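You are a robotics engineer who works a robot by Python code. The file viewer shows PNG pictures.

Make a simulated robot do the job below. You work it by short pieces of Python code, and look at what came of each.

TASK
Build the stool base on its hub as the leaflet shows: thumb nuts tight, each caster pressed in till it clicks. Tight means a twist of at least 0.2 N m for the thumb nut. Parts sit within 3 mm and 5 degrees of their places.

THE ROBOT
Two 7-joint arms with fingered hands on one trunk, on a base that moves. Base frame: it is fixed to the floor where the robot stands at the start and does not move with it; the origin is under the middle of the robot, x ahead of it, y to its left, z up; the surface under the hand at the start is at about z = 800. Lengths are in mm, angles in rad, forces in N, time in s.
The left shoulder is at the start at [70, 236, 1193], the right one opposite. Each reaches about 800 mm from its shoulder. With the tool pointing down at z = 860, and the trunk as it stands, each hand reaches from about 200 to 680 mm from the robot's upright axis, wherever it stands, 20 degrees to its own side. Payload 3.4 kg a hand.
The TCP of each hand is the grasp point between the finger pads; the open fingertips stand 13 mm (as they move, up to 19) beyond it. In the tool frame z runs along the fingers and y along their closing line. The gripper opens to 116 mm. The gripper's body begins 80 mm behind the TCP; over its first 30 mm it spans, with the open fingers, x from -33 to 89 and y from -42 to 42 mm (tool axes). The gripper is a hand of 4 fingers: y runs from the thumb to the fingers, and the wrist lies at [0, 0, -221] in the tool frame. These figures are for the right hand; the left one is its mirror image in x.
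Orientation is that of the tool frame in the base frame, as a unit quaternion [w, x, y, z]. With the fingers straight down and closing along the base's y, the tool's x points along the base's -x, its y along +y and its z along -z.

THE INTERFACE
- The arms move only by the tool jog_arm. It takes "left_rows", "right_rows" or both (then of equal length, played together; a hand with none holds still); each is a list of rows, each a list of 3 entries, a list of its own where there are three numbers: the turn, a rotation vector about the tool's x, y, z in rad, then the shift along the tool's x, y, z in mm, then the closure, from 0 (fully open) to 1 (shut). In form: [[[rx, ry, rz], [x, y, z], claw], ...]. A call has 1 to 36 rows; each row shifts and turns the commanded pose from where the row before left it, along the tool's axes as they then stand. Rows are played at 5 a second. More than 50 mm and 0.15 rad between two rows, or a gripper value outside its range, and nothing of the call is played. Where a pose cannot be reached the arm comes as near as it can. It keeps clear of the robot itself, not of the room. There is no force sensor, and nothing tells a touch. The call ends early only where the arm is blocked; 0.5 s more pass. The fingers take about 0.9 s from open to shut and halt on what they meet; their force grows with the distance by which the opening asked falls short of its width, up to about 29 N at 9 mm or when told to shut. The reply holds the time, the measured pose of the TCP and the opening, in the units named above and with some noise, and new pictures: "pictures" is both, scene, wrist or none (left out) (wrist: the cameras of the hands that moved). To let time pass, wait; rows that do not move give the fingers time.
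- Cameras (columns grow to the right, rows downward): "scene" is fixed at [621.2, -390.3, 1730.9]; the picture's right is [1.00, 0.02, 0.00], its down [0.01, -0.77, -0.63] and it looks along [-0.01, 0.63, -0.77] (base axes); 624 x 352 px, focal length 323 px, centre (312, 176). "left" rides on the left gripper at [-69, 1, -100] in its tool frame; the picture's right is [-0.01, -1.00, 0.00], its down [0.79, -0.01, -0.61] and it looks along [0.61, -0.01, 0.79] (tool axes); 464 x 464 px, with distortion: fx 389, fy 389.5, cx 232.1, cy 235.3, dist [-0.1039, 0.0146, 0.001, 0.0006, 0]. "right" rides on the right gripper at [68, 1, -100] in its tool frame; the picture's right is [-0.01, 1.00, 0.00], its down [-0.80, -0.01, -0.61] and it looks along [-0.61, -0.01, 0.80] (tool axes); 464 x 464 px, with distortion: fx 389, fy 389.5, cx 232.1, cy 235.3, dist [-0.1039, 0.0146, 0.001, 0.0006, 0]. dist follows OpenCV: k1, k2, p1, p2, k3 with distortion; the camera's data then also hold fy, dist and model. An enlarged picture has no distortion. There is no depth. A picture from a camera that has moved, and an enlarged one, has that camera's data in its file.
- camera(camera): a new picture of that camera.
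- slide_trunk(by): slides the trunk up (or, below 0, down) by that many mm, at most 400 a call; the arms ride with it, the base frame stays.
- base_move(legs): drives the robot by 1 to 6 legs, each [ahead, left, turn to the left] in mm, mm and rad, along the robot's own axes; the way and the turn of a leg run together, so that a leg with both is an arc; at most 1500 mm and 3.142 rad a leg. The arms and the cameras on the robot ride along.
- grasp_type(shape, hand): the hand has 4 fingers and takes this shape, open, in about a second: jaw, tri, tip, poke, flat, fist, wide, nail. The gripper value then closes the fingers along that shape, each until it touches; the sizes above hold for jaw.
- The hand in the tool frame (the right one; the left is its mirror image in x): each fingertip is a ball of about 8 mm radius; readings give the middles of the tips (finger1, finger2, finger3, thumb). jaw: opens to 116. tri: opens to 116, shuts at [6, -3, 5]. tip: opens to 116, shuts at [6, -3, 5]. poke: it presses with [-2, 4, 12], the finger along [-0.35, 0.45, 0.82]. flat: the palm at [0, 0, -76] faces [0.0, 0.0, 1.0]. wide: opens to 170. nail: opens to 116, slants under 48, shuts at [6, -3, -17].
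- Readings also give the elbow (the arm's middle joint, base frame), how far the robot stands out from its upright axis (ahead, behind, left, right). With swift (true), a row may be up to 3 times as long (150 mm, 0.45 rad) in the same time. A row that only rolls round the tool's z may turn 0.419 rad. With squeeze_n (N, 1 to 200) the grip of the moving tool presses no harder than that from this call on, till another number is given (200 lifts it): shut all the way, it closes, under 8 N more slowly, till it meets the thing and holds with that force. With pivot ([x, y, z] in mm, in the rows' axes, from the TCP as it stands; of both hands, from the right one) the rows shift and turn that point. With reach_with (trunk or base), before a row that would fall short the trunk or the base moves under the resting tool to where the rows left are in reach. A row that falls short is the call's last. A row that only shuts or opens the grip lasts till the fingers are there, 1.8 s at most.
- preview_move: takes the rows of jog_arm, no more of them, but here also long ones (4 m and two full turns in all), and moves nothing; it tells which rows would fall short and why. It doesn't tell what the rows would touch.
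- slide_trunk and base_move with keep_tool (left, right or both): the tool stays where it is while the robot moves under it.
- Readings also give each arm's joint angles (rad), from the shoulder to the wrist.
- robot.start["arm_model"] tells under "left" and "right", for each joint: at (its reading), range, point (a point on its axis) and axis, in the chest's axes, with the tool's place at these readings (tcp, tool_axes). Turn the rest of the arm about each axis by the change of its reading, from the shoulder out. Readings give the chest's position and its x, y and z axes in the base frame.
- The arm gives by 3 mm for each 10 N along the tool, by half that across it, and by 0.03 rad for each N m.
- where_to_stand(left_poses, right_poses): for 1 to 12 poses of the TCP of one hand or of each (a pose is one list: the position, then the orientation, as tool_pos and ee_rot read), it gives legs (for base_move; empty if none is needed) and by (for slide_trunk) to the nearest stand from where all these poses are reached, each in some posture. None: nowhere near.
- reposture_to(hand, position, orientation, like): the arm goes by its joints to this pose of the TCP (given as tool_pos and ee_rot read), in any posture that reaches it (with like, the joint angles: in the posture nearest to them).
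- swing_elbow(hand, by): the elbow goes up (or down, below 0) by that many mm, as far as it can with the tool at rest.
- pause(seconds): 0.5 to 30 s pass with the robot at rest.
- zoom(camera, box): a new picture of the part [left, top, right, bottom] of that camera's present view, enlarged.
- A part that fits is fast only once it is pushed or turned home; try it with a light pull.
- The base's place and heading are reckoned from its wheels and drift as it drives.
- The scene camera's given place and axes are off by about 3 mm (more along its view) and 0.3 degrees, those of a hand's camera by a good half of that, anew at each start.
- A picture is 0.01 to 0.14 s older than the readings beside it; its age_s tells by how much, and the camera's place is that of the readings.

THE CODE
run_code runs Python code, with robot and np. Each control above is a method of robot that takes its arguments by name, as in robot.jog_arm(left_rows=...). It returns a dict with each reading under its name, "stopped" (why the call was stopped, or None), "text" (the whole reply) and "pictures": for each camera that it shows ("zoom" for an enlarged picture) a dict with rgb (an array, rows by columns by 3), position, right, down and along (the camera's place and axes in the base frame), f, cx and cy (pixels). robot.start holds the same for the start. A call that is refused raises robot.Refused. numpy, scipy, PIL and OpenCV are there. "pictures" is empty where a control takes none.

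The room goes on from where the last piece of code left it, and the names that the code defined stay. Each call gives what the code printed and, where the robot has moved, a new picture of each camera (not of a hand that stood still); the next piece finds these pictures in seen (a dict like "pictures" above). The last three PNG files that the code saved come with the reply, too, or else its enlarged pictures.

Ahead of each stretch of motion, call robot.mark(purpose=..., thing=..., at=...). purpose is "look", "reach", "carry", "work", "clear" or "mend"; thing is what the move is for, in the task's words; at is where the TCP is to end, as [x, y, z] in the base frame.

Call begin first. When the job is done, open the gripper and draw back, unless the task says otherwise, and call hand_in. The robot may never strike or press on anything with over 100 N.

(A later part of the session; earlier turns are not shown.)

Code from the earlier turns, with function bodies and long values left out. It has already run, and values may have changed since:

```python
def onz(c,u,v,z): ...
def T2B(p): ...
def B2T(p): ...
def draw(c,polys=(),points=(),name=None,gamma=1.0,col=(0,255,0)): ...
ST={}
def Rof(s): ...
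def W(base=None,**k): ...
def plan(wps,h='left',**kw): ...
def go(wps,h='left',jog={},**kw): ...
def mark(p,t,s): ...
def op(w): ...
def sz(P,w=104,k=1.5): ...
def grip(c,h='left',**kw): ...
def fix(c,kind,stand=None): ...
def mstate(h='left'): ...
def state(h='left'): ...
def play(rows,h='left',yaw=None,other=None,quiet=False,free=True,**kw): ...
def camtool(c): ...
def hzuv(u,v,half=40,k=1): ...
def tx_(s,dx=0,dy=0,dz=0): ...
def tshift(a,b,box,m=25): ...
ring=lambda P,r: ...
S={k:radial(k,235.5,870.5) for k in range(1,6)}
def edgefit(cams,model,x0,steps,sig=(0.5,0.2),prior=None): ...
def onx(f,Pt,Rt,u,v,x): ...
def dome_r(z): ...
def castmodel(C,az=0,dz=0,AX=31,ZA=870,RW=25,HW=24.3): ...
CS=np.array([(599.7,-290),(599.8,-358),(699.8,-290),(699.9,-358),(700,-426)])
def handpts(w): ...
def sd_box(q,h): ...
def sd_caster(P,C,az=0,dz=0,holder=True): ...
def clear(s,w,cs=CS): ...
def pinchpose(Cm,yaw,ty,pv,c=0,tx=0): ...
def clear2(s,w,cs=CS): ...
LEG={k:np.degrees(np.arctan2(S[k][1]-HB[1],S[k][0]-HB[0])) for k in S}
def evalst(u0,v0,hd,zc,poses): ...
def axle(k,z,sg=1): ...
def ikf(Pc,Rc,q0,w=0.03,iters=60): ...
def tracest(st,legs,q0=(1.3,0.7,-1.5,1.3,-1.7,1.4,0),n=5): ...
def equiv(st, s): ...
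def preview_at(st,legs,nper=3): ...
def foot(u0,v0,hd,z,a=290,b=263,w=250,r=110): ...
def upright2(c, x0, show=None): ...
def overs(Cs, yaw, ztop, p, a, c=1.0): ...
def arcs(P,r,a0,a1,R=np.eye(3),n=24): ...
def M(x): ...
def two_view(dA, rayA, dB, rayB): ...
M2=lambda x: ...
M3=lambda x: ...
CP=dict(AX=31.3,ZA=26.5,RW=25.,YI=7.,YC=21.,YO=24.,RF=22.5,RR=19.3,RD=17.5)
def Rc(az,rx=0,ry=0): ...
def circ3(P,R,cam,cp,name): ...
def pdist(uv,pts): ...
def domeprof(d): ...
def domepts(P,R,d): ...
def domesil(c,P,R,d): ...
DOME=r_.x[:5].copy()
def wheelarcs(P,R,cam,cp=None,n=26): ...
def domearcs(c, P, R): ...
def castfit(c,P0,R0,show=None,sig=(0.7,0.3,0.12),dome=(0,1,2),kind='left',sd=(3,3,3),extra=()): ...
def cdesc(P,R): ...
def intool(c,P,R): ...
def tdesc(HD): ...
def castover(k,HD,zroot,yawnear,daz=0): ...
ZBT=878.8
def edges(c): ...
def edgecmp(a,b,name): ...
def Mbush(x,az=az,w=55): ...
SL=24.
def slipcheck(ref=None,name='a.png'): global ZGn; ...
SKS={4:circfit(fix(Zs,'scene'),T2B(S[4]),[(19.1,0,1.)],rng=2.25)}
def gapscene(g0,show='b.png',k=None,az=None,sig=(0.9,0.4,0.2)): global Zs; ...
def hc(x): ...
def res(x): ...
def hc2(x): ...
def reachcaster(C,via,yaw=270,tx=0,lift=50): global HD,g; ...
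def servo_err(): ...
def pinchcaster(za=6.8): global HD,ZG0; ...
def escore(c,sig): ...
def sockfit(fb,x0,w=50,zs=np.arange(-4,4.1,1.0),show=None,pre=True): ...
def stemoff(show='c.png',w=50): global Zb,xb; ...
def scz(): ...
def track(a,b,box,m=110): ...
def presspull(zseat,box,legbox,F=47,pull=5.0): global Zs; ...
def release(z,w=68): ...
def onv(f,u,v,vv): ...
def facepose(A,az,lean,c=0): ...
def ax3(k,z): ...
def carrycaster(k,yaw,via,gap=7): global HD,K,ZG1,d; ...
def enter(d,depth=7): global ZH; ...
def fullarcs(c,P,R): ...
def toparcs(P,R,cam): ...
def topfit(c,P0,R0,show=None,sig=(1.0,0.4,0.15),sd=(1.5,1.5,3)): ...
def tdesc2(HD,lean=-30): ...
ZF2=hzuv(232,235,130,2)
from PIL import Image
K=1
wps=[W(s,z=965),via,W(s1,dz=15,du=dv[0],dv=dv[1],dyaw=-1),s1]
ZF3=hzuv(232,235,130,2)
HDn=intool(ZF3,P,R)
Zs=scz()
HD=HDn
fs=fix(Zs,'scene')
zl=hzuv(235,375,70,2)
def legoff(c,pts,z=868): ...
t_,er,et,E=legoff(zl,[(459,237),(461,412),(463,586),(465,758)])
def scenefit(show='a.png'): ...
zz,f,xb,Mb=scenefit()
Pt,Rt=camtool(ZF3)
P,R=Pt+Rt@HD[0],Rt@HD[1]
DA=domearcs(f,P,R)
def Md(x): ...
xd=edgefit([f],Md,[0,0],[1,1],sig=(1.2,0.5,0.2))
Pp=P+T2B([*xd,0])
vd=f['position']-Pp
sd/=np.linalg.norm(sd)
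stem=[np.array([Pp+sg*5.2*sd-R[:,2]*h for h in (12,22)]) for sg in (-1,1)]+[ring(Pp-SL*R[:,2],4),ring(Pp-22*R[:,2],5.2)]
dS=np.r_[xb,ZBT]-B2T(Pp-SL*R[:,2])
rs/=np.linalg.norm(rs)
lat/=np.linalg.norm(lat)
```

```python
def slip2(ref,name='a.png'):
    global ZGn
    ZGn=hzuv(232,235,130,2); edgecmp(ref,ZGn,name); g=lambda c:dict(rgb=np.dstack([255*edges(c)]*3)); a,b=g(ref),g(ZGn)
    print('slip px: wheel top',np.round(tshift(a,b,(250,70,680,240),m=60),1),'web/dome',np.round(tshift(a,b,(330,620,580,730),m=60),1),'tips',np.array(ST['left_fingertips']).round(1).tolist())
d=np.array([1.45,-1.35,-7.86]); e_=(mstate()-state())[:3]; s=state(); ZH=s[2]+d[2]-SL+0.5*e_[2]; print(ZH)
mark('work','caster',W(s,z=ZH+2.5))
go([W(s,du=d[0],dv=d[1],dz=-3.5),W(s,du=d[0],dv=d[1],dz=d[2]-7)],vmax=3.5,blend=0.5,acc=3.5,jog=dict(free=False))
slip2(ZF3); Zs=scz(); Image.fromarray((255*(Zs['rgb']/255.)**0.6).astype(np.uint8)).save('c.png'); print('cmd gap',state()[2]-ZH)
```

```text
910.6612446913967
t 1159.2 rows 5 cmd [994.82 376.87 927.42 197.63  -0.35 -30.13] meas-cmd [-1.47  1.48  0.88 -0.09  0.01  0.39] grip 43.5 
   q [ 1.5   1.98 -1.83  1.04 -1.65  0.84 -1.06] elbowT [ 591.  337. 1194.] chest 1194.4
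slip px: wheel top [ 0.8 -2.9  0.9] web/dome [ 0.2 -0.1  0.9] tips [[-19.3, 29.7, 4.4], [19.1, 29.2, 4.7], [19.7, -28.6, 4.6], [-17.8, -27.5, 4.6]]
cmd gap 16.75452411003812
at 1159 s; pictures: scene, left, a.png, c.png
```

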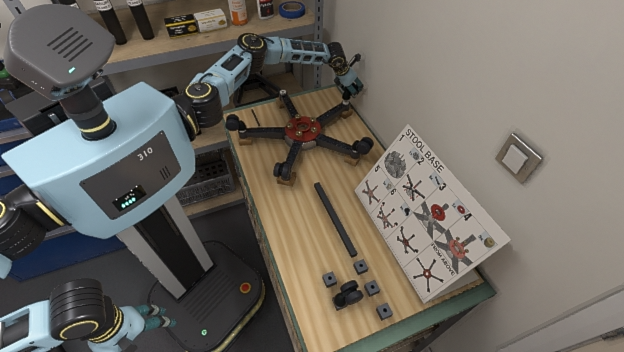

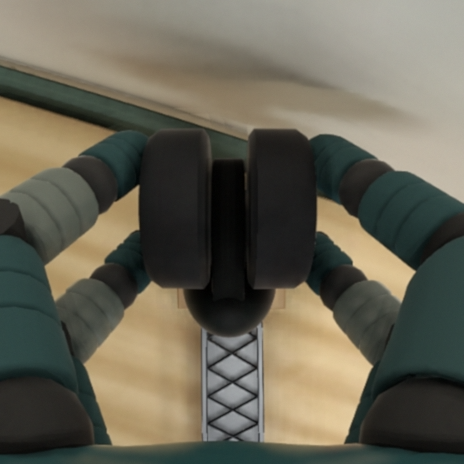

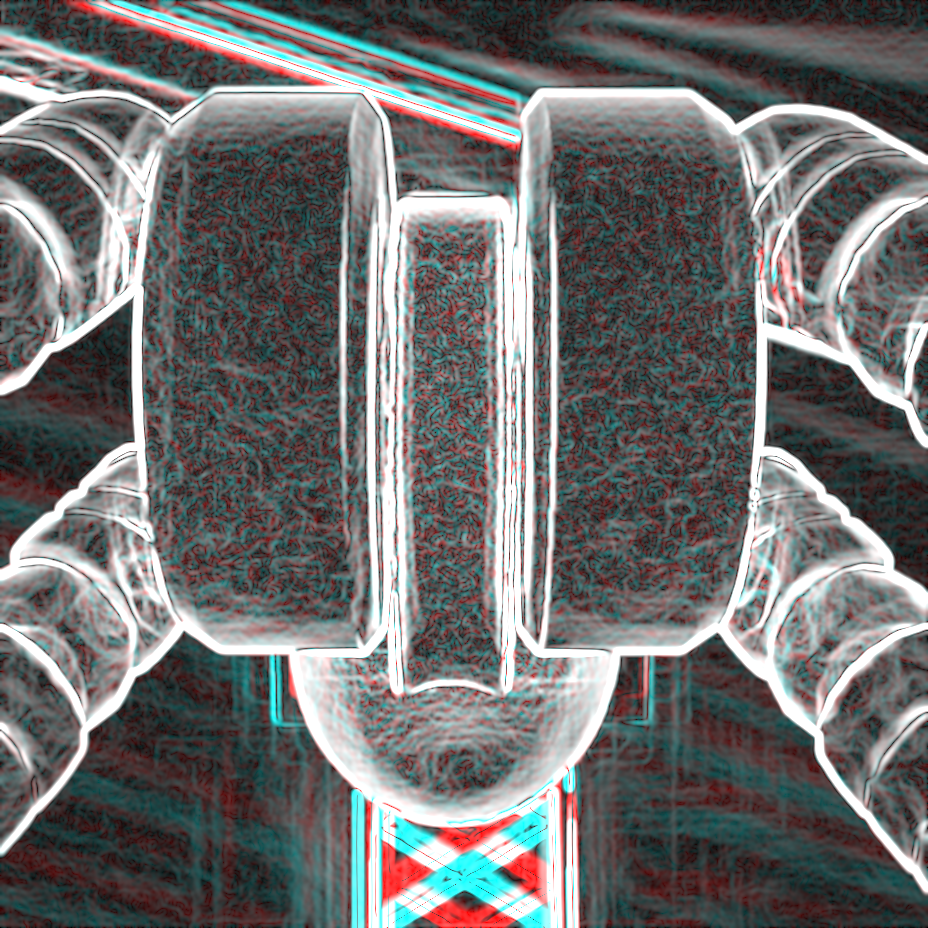

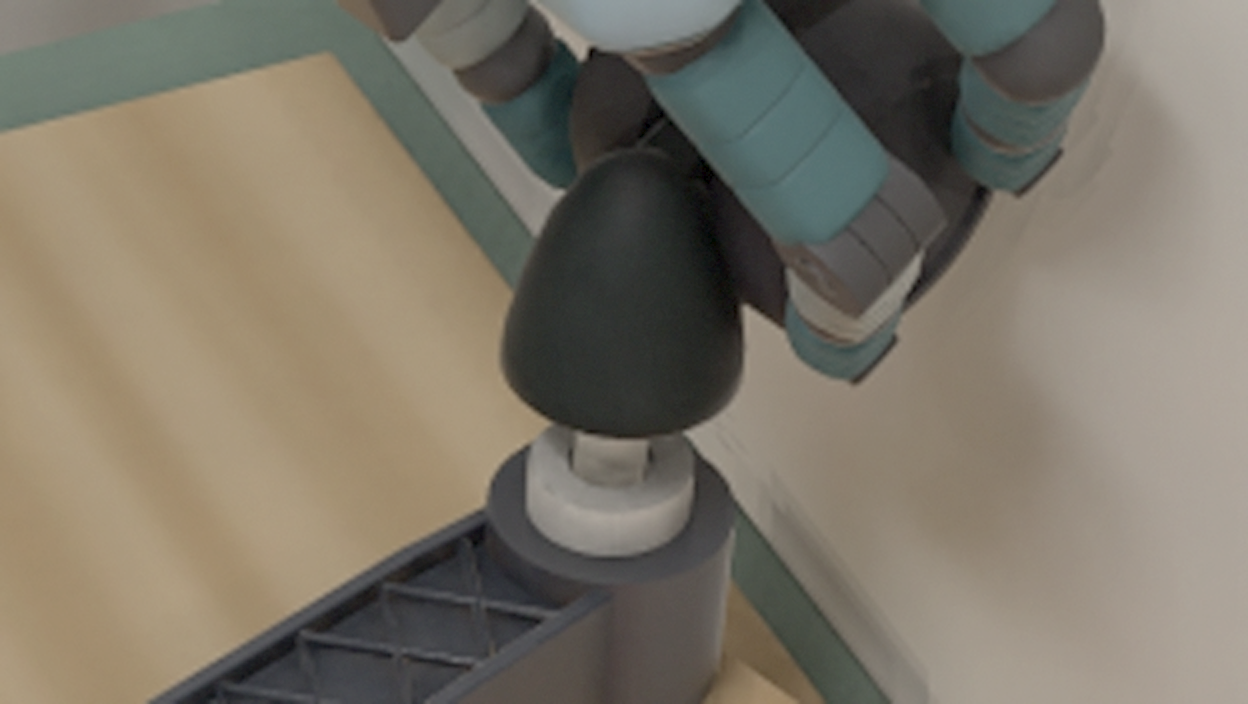

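```python
s=state(); go([W(s,du=0.5,dv=-0.4,dz=-4),W(s,du=0.5,dv=-0.4,z=ZH+1.0)],vmax=4,blend=0.5,acc=3.5,jog=dict(free=False,squeeze_n=200))
slip2(ZF3); Zs1=scz(); Image.fromarray((255*(Zs1['rgb']/255.)**0.6).astype(np.uint8)).save('c.png'); print('cmd gap',state()[2]-ZH,'meas gap',mstate()[2]-ZH)
def domegap(c,g0,show=None):
    f=fix(c,'scene'); Pb=SKS[K]+[0,0,8.2]; R=Rc(LEG[K]); DA=domearcs(f,Pb+[0,0,g0],R); lat=np.cross(f['position']-Pb,[0,0,1]); lat/=np.linalg.norm(lat)
    M=lambda x:[Pb+[0,0,x[0]]+lat*x[1]+D@R.T for D in DA]
    x=edgefit([f],M,[g0,0],[1.5,1],sig=(1.2,0.5,0.2))
    if show: draw(f,polys=M(x)+[ring(SKS[K],19.1)],name=show,gamma=0.55)
    print('dome gap %.2f, lateral %.2f'%tuple(x)); return x[0]
domegap(Zs,17.6); domegap(Zs1,3,'b.png')
```

```text
t 1160.4 rows 5 cmd [995.3  376.5  911.66 197.63  -0.35 -30.13] meas-cmd [ 0.19  0.52  3.24 -0.06 -0.09  0.35] grip 43.0 
   q [ 1.52  1.96 -1.89  1.01 -1.61  0.8  -1.06] elbowT [ 594.  331. 1190.] chest 1194.4
slip px: wheel top [-1.6  0.1  0.8] web/dome [-3.   2.   0.9] tips [[-19.6, 28.7, 4.1], [18.6, 29.4, 4.6], [19.2, -27.3, 4.2], [-17.8, -27.5, 4.6]]
cmd gap 1.0007533542021747 meas gap 4.238755308603231
dome gap 17.83, lateral 0.50
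dome gap 4.01, lateral -0.89
at 1160 s; pictures: scene, left, a.png, c.png, b.png
```

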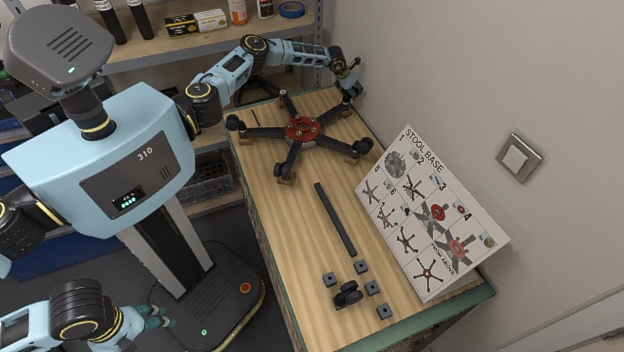

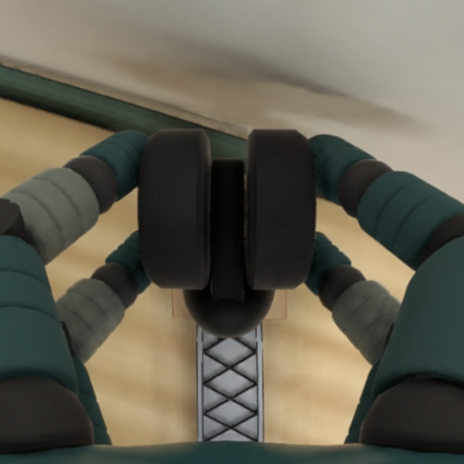

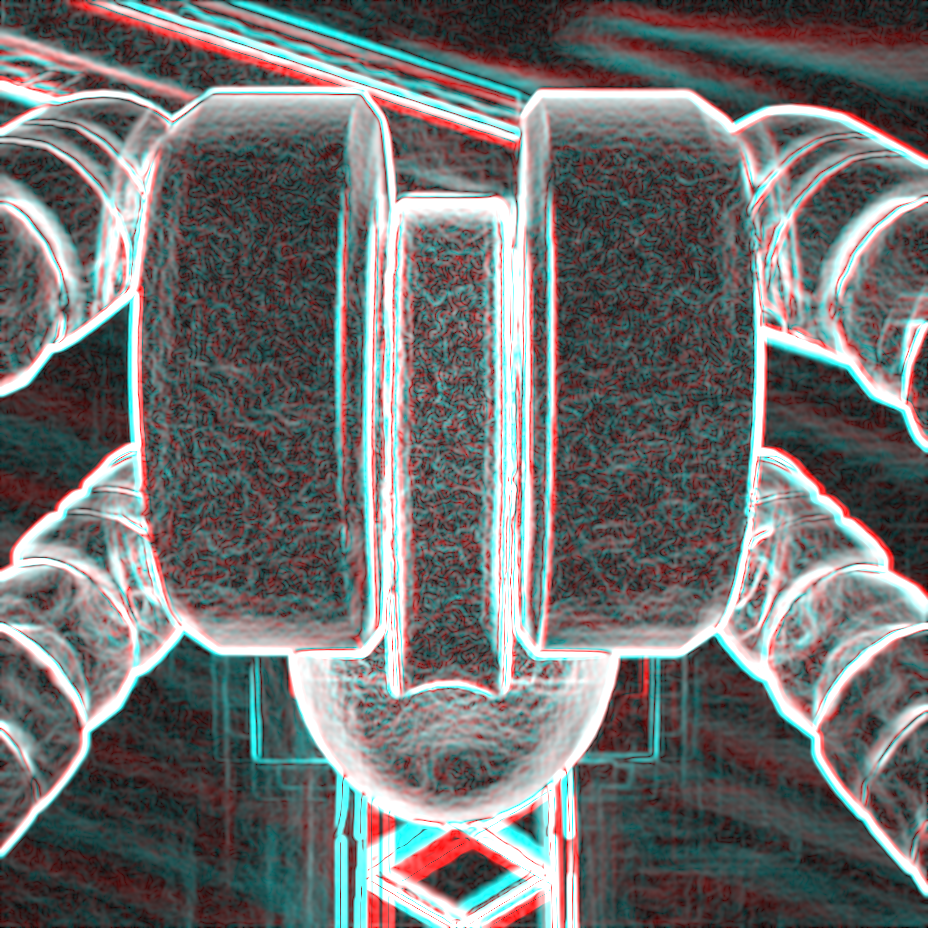

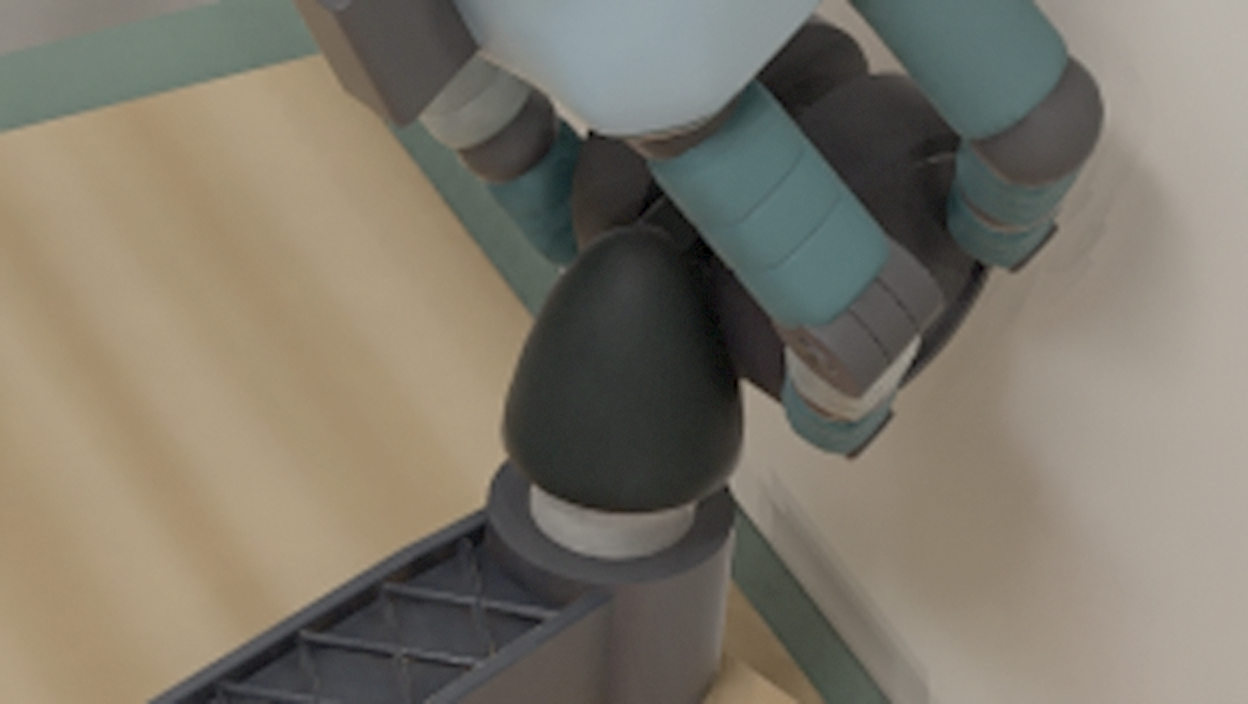

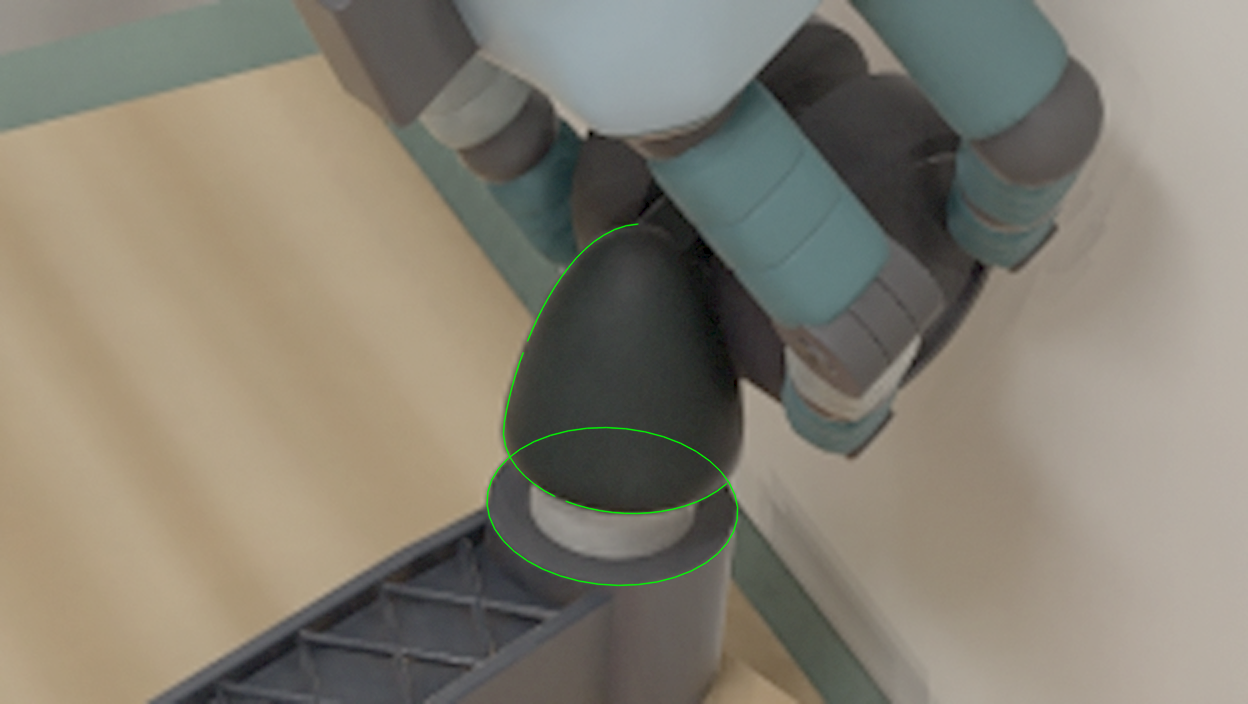

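```python
sSeat=state(); go([W(sSeat,du=2.2*er[0],dv=2.2*er[1],z=ZH-8.8)],vmax=3.5,blend=0.5,acc=3.5,jog=dict(free=False,squeeze_n=200))
def forceT():
    e=(mstate()-state())[:3]; Rt=Rof(state()); et_=Rt.T@T2B(e); return B2T(Rt@(et_/np.array([.15,.15,.3])))
print('force on the hand',forceT().round(0))
slip2(ZF3); Zs2=scz(); edgecmp(Zs1,Zs2,'c.png'); print('cmd gap',state()[2]-ZH,'meas gap',mstate()[2]-ZH); domegap(Zs2,3,'b.png')
print('dome px',np.round(track(Zs1,Zs2,(490,330,750,520),m=40),1),'leg px',np.round(track(Zs1,Zs2,(230,540,560,660),m=30),1))
```

```text
t 1161.6 rows 3 cmd [997.41 377.23 901.85 197.63  -0.35 -30.13] meas-cmd [-3.39  0.4  10.45 -0.1  -0.04 -0.52] grip 43.0 
   q [ 1.52  1.95 -1.92  1.   -1.6   0.77 -1.06] elbowT [ 597.  331. 1192.] chest 1196.1
force on the hand [-6.  8. 39.]
slip px: wheel top [-2.7 -3.1  0.9] web/dome [-4.1  3.   0.9] tips [[-19.6, 28.7, 4.1], [18.6, 29.4, 4.6], [19.2, -27.3, 4.2], [-18.2, -27.4, 3.3]]
cmd gap -8.80805366349 meas gap 1.6387553086032085
dome gap 2.57, lateral -0.39
dome px [-3.6  7.   0.9] leg px [0.  0.1 1. ]
at 1162 s; pictures: scene, a.png, c.png, b.png
```

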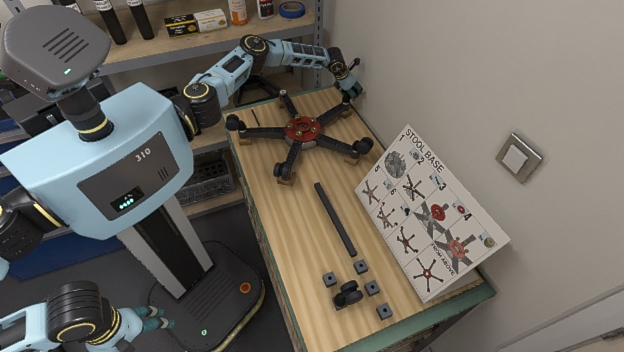

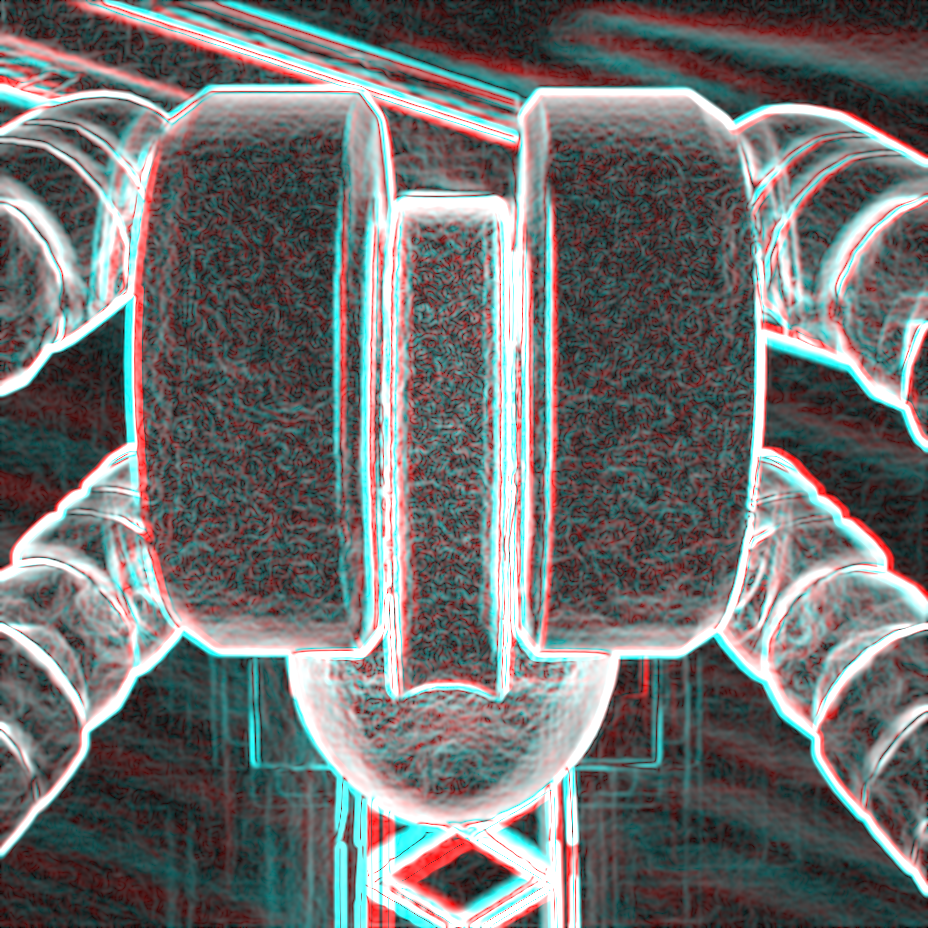

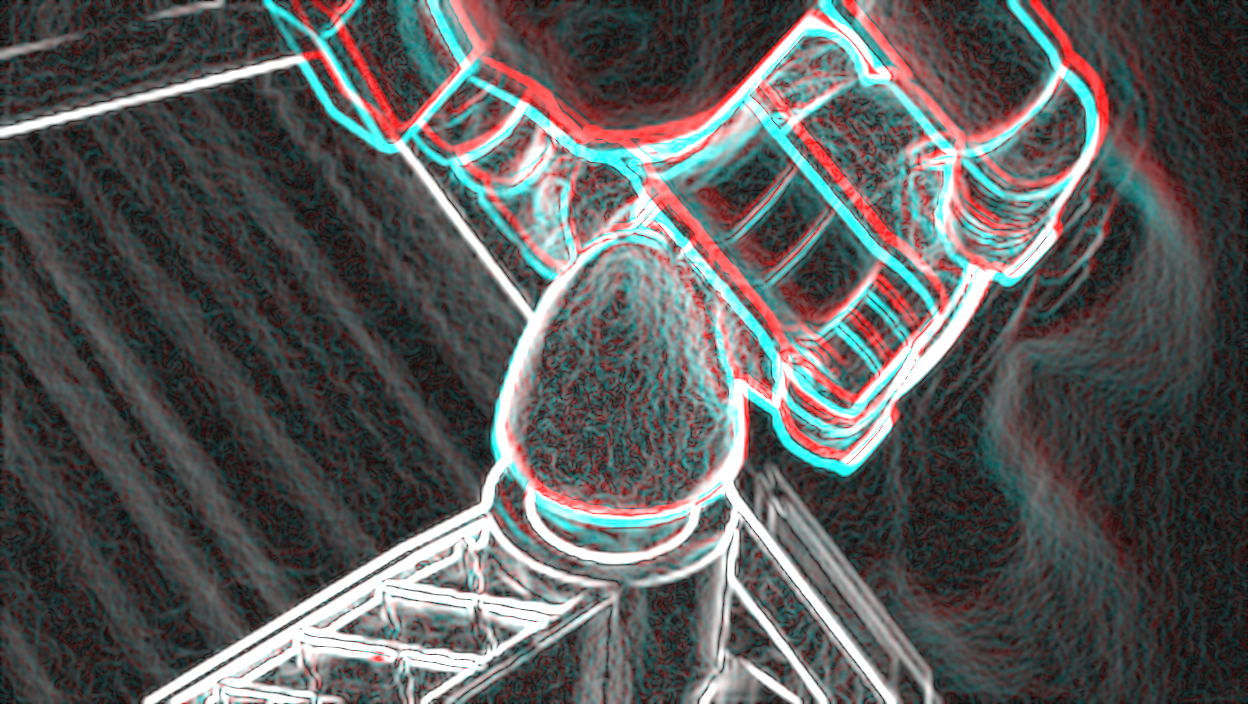

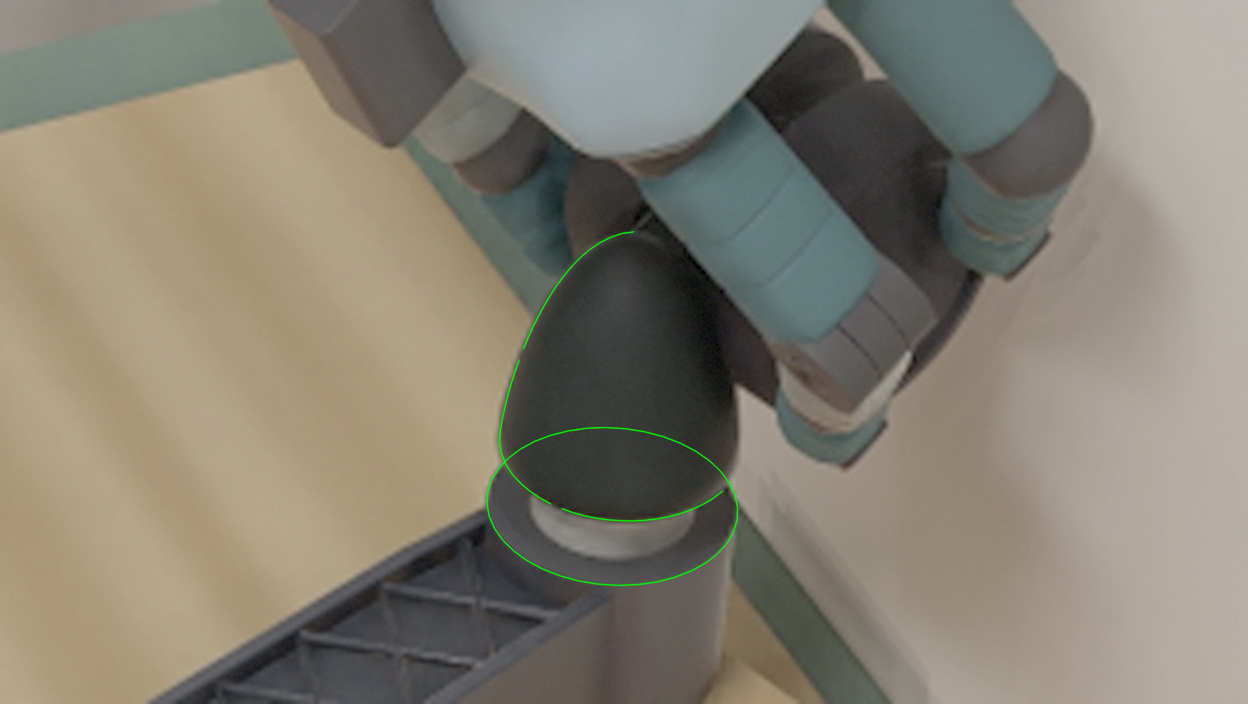

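```python
sS=W(sSeat,du=-0.6,dv=0.6); go([W(sS,du=-0.7*er[0],dv=-0.7*er[1],z=ZH+7.0)],vmax=4,blend=0.5,acc=4,jog=dict(free=False))
print('force on the hand',forceT().round(0))
slip2(ZF3); Zs3=scz(); edgecmp(Zs2,Zs3,'c.png'); print('cmd gap',state()[2]-ZH,'meas gap',mstate()[2]-ZH); domegap(Zs3,3,'b.png')
print('dome px',np.round(track(Zs2,Zs3,(490,330,750,520),m=40),1),'leg px',np.round(track(Zs2,Zs3,(230,540,560,660),m=30),1))
```

```text
t 1163.0 rows 5 cmd [994.08 376.91 917.65 197.63  -0.35 -30.13] meas-cmd [-1.27  1.45 -4.05  0.05 -0.36  0.11] grip 43.2 
   q [ 1.49  1.97 -1.87  1.04 -1.63  0.79 -1.04] elbowT [ 590.  339. 1192.] chest 1193.5
force on the hand [-13.   8. -18.]
slip px: wheel top [-2.2  1.6  0.8] web/dome [-3.2  2.4  0.9] tips [[-19.6, 28.7, 4.1], [18.6, 29.4, 4.6], [19.2, -27.3, 4.2], [-18.2, -27.4, 3.3]]
cmd gap 6.989573176037197 meas gap 2.9387553086032767
dome gap 2.65, lateral -0.24
dome px [-0.4 -0.4  1. ] leg px [-0.6 -0.3  1. ]
at 1163 s; pictures: scene, right, a.png, c.png, b.png
```

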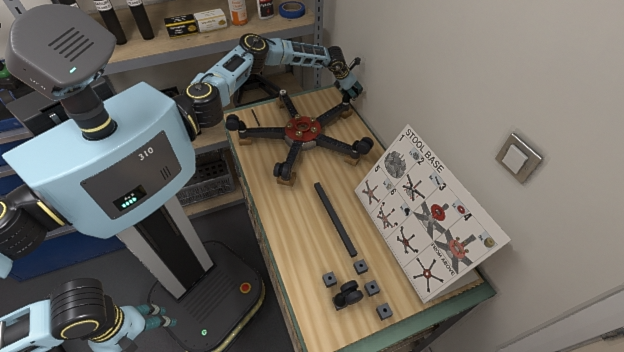

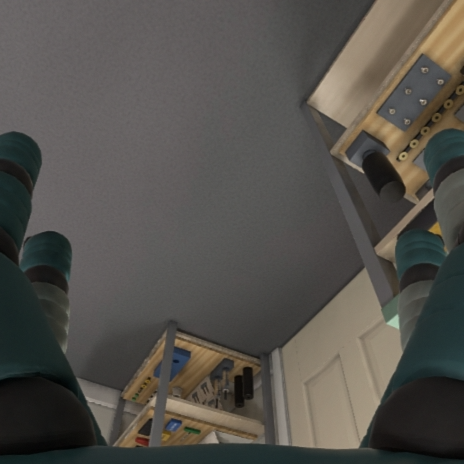

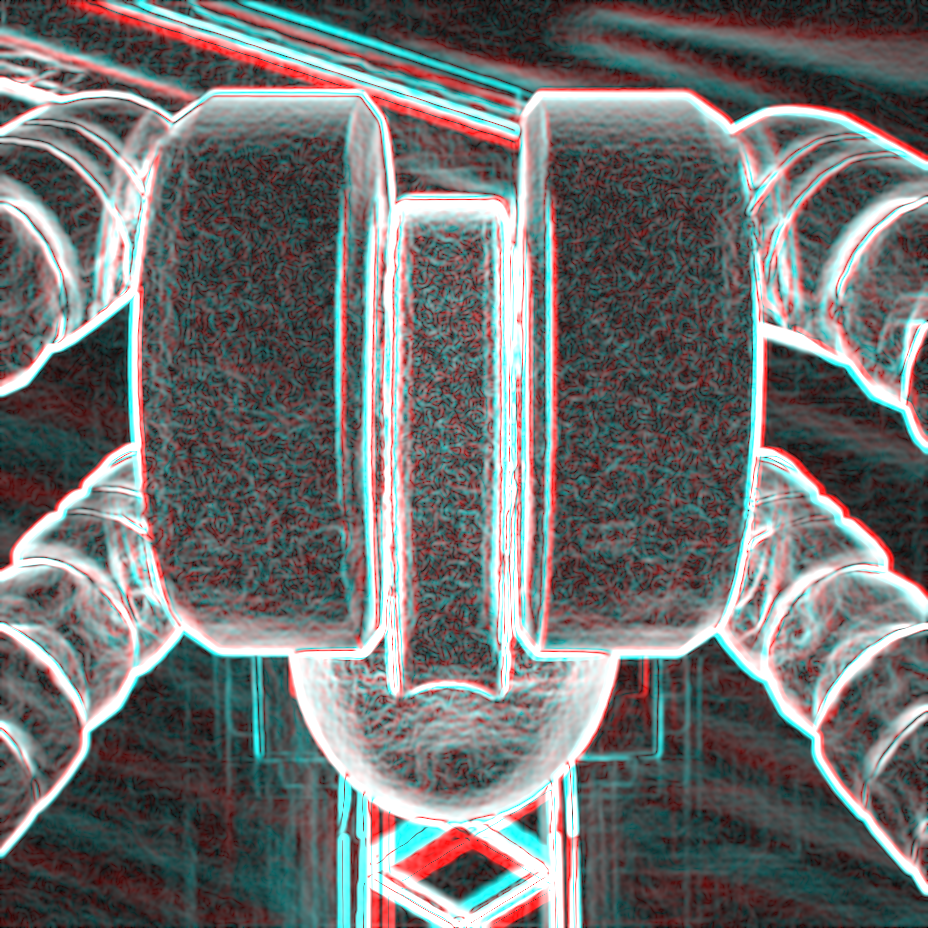

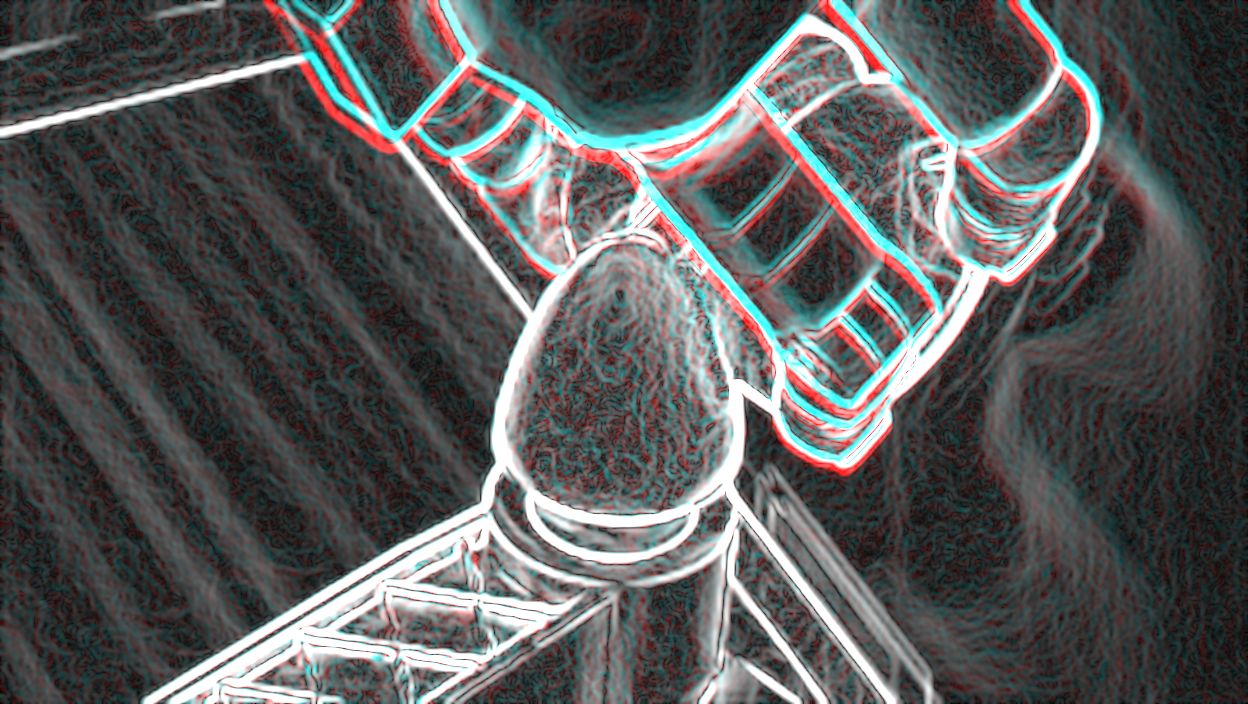

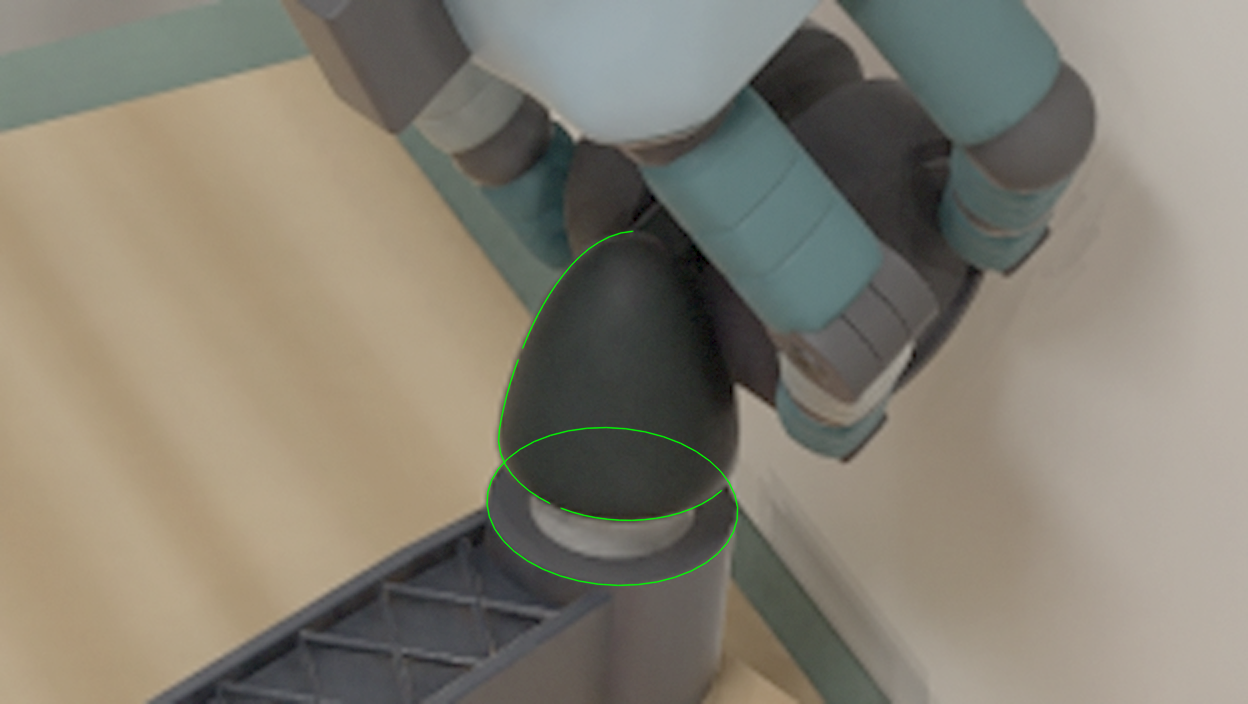

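```python
s=state(); m=mstate(); mark('clear','caster',tx_(W(s,z=ZH+2.7),dz=-55))
go([W(s,u=m[0]+0.2,v=m[1]-0.2,z=ZH+2.5)],vmax=3.5,blend=0.5,acc=3.5,jog=dict(free=False,quiet=True)); grip(op(62),quiet=True)
Zs4=scz(); domegap(Zs4,2.6,'b.png'); print('dome px',np.round(track(Zs3,Zs4,(490,330,750,520),m=40),1))
c=hzuv(232,235,150,2); Pt,Rt=camtool(c); P,R=topfit(c,Pt+Rt@HD[0],Rt@HD[1],show='a.png'); print(cdesc(P,R))
print(CS)
```

```text
dome gap 2.75, lateral -0.05
dome px [-1.  -0.2  1. ]
stem root [966.4 367.5 880.2] axle [995.6 377.  910.4] heading 18.0 roll 0.0 pitch -1.3
[[ 599.7 -290. ]
 [ 599.8 -358. ]
 [ 699.8 -290. ]
 [ 699.9 -358. ]
 [ 700.  -426. ]]
at 1165 s; pictures: scene, left, b.png, a.png
```

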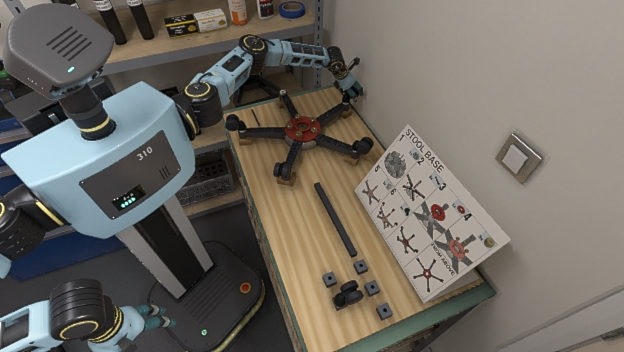

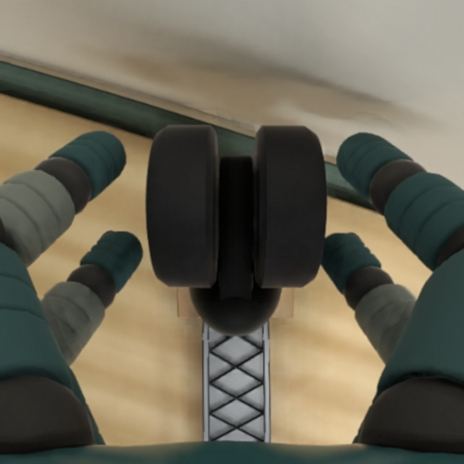

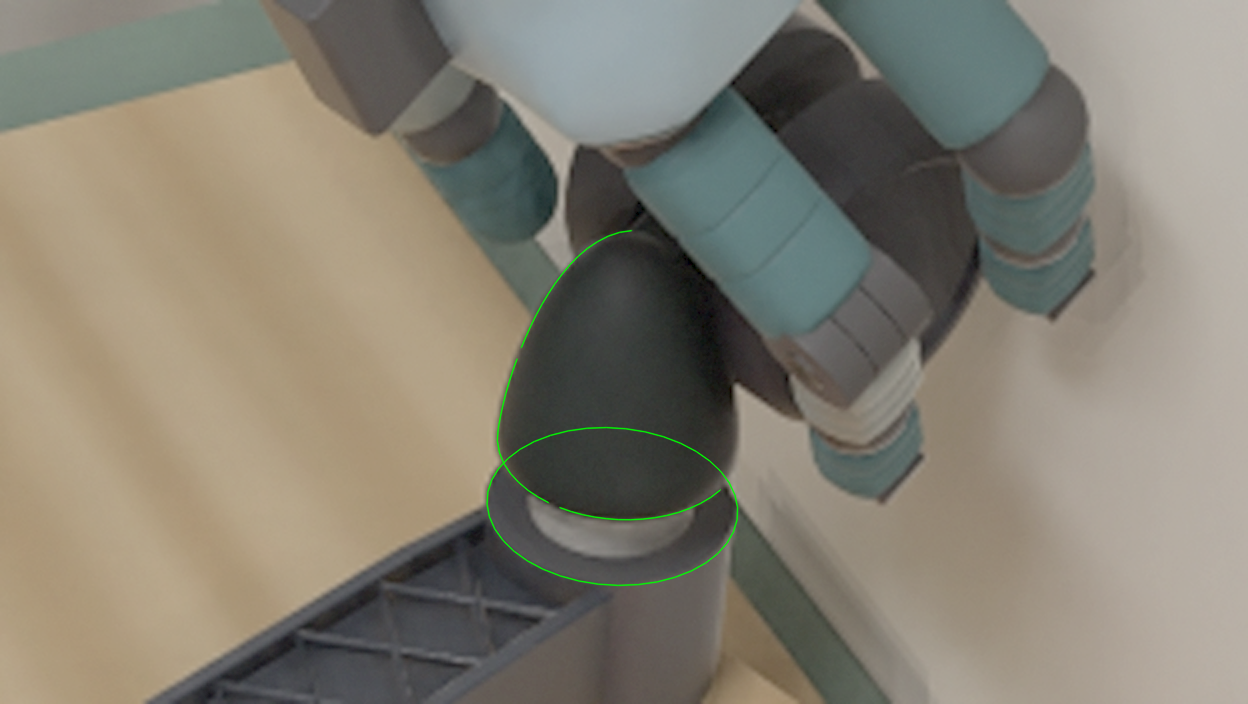

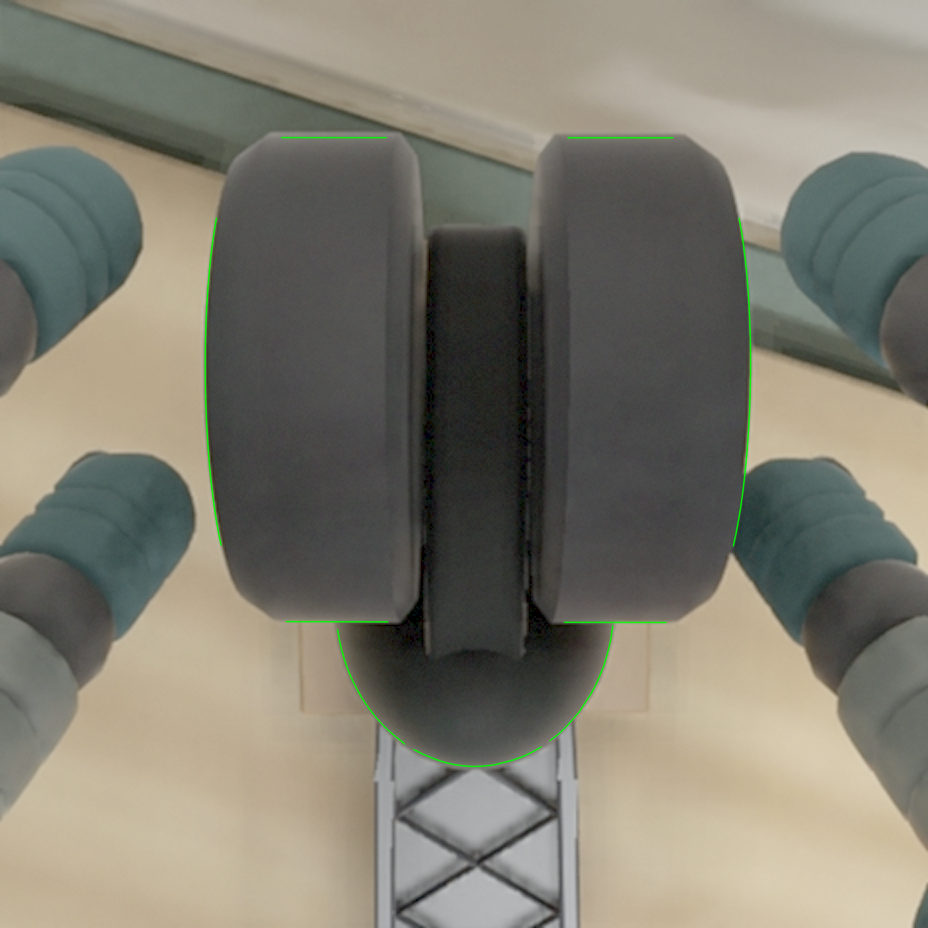

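```python
s=state(); C=CS[1]+np.array([2.5,-1]); g=np.array([C[0]+31.4,C[1],875.5,270,0,0,op(68)])
up=W(tx_(s,0,-1.2,-62),c=op(62))
wps=[up,np.array([770,90,985,228,0,-14,op(62)]),W(g,z=945,du=8,dv=45,dyaw=-4,ty=-1),W(g,dz=45,dv=6),W(g,dz=15)]
rows,Q=plan(wps,vmax=45,blend=25,acc=9); print(len(rows)); print(np.array(Q).round(2))
print(robot.preview_move(left_rows=rows[:36])['text'][:400])
```

```text
24
[[ 993.03  378.18  913.14  197.63   -0.35  -30.13    0.47]
 [ 988.81  376.61  920.89  197.63   -0.35  -30.13    0.47]
 [ 980.38  373.46  936.37  197.63   -0.35  -30.13    0.47]
 [ 966.72  366.38  958.17  197.92   -0.34  -29.97    0.47]
 [ 945.32  340.82  968.5   200.53   -0.32  -28.59    0.47]
 [ 919.7   304.16  970.91  204.54   -0.27  -26.45    0.47]
 [ 894.08  267.51  973.32  208.56   -0.22  -24.32    0.47]
 [ 868.46  230.86  975.73  212.57   -0.18  -22.19    0.47]
 [ 842.84  194.2   978.15  216.59   -0.13  -20.06    0.47]
 [ 817.22  157.55  980.56  220.6    -0.08  -17.93    0.47]
 [ 791.6   120.9   982.97  224.62   -0.04  -15.8     0.47]
 [ 768.63   82.6   983.84  228.66   -0.    -13.83    0.46]
 [ 754.24   40.38  980.09  232.67    0.    -12.4     0.46]
 [ 740.75   -2.11  975.88  236.66    0.    -11.04    0.45]
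 [ 727.25  -44.61  971.67  240.66    0.     -9.67    0.45]
 [ 713.76  -87.11  967.46  244.66    0.     -8.3     0.44]
 [ 700.26 -129.6   963.26  248.66    0.     -6.93    0.44]
 [ 686.76 -172.1   959.05  252.65    0.     -5.57    0.43]
 [ 673.27 -214.59  954.84  256.65    0.     -4.2     0.43]
 [ 659.77 -257.09  950.63  260.65    0.     -2.83    0.42]
 [ 646.38 -299.56  946.01  264.65    0.     -1.47    0.42]
 [ 638.03 -331.93  933.69  267.84    0.     -0.54    0.41]
 [ 634.24 -351.59  916.11  269.73    0.     -0.07    0.41]
 [ 633.7  -357.24  899.28  270.      0.      0.      0.41]
 [ 633.7  -359.    890.5   270.      0.      0.      0.41]]
every row is in reach
left fingertips at the last pose, as now bent (base frame): [[675.0, -81.0, 886.0], [690.0, -116.0, 885.0], [762.0, -85.0, 886.0], [749.0, -51.0, 885.0]]
at 1165 s; pictures: scene
```

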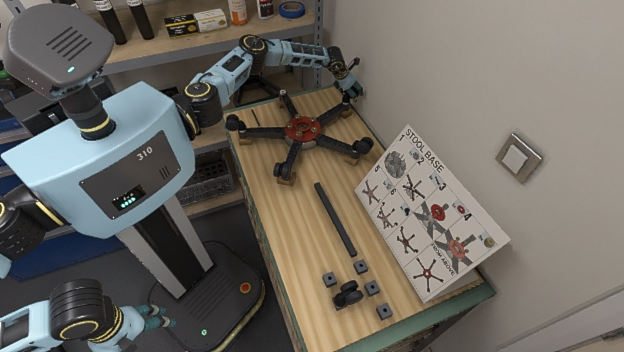

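```python
for i,r in enumerate(rows): r[2]=op(62) if i<5 else op(68)
mark('reach','caster',g)
play(rows,'left',270,quiet=False)
c=hzuv(215,190,120,2); P,R=castfit(c,T2B([C[0],C[1],839.3]),Rc(0.5),show='a.png',sig=(1.4,0.7,0.3,0.12),dome=(0,2)); HD=intool(c,P,R); print(cdesc(P,R),tdesc(HD))
K=1; Zs5=scz(); print('dome px',np.round(track(Zs4,Zs5,(490,330,750,520),m=40),1)); Image.fromarray((255*(Zs5['rgb']/255.)**0.6).astype(np.uint8)).save('b.png')
```

```text
t 1171.0 rows 24 cmd [ 633.65 -359.13  890.47  270.     -0.02   -0.03] meas-cmd [-0.02 -1.   -0.17 -0.13 -0.11 -0.16] grip 67.6 
   q [ 1.35  0.37 -1.41  0.88 -1.78  1.5   1.55] elbowT [ 595.  -54. 1137.] chest 1191.7
stem root [ 603.  -359.3  839.3] axle [ 634.6 -358.8  868.6] heading 0.8 roll -0.2 pitch 0.4 in tool: axle [-0.11  0.16 22.59] turn(roll,pitch,yaw) [-0.4  0.3  1. ]
dome px [-0.1 -0.1  0.9]
at 1171 s; pictures: scene, left, a.png, b.png
```

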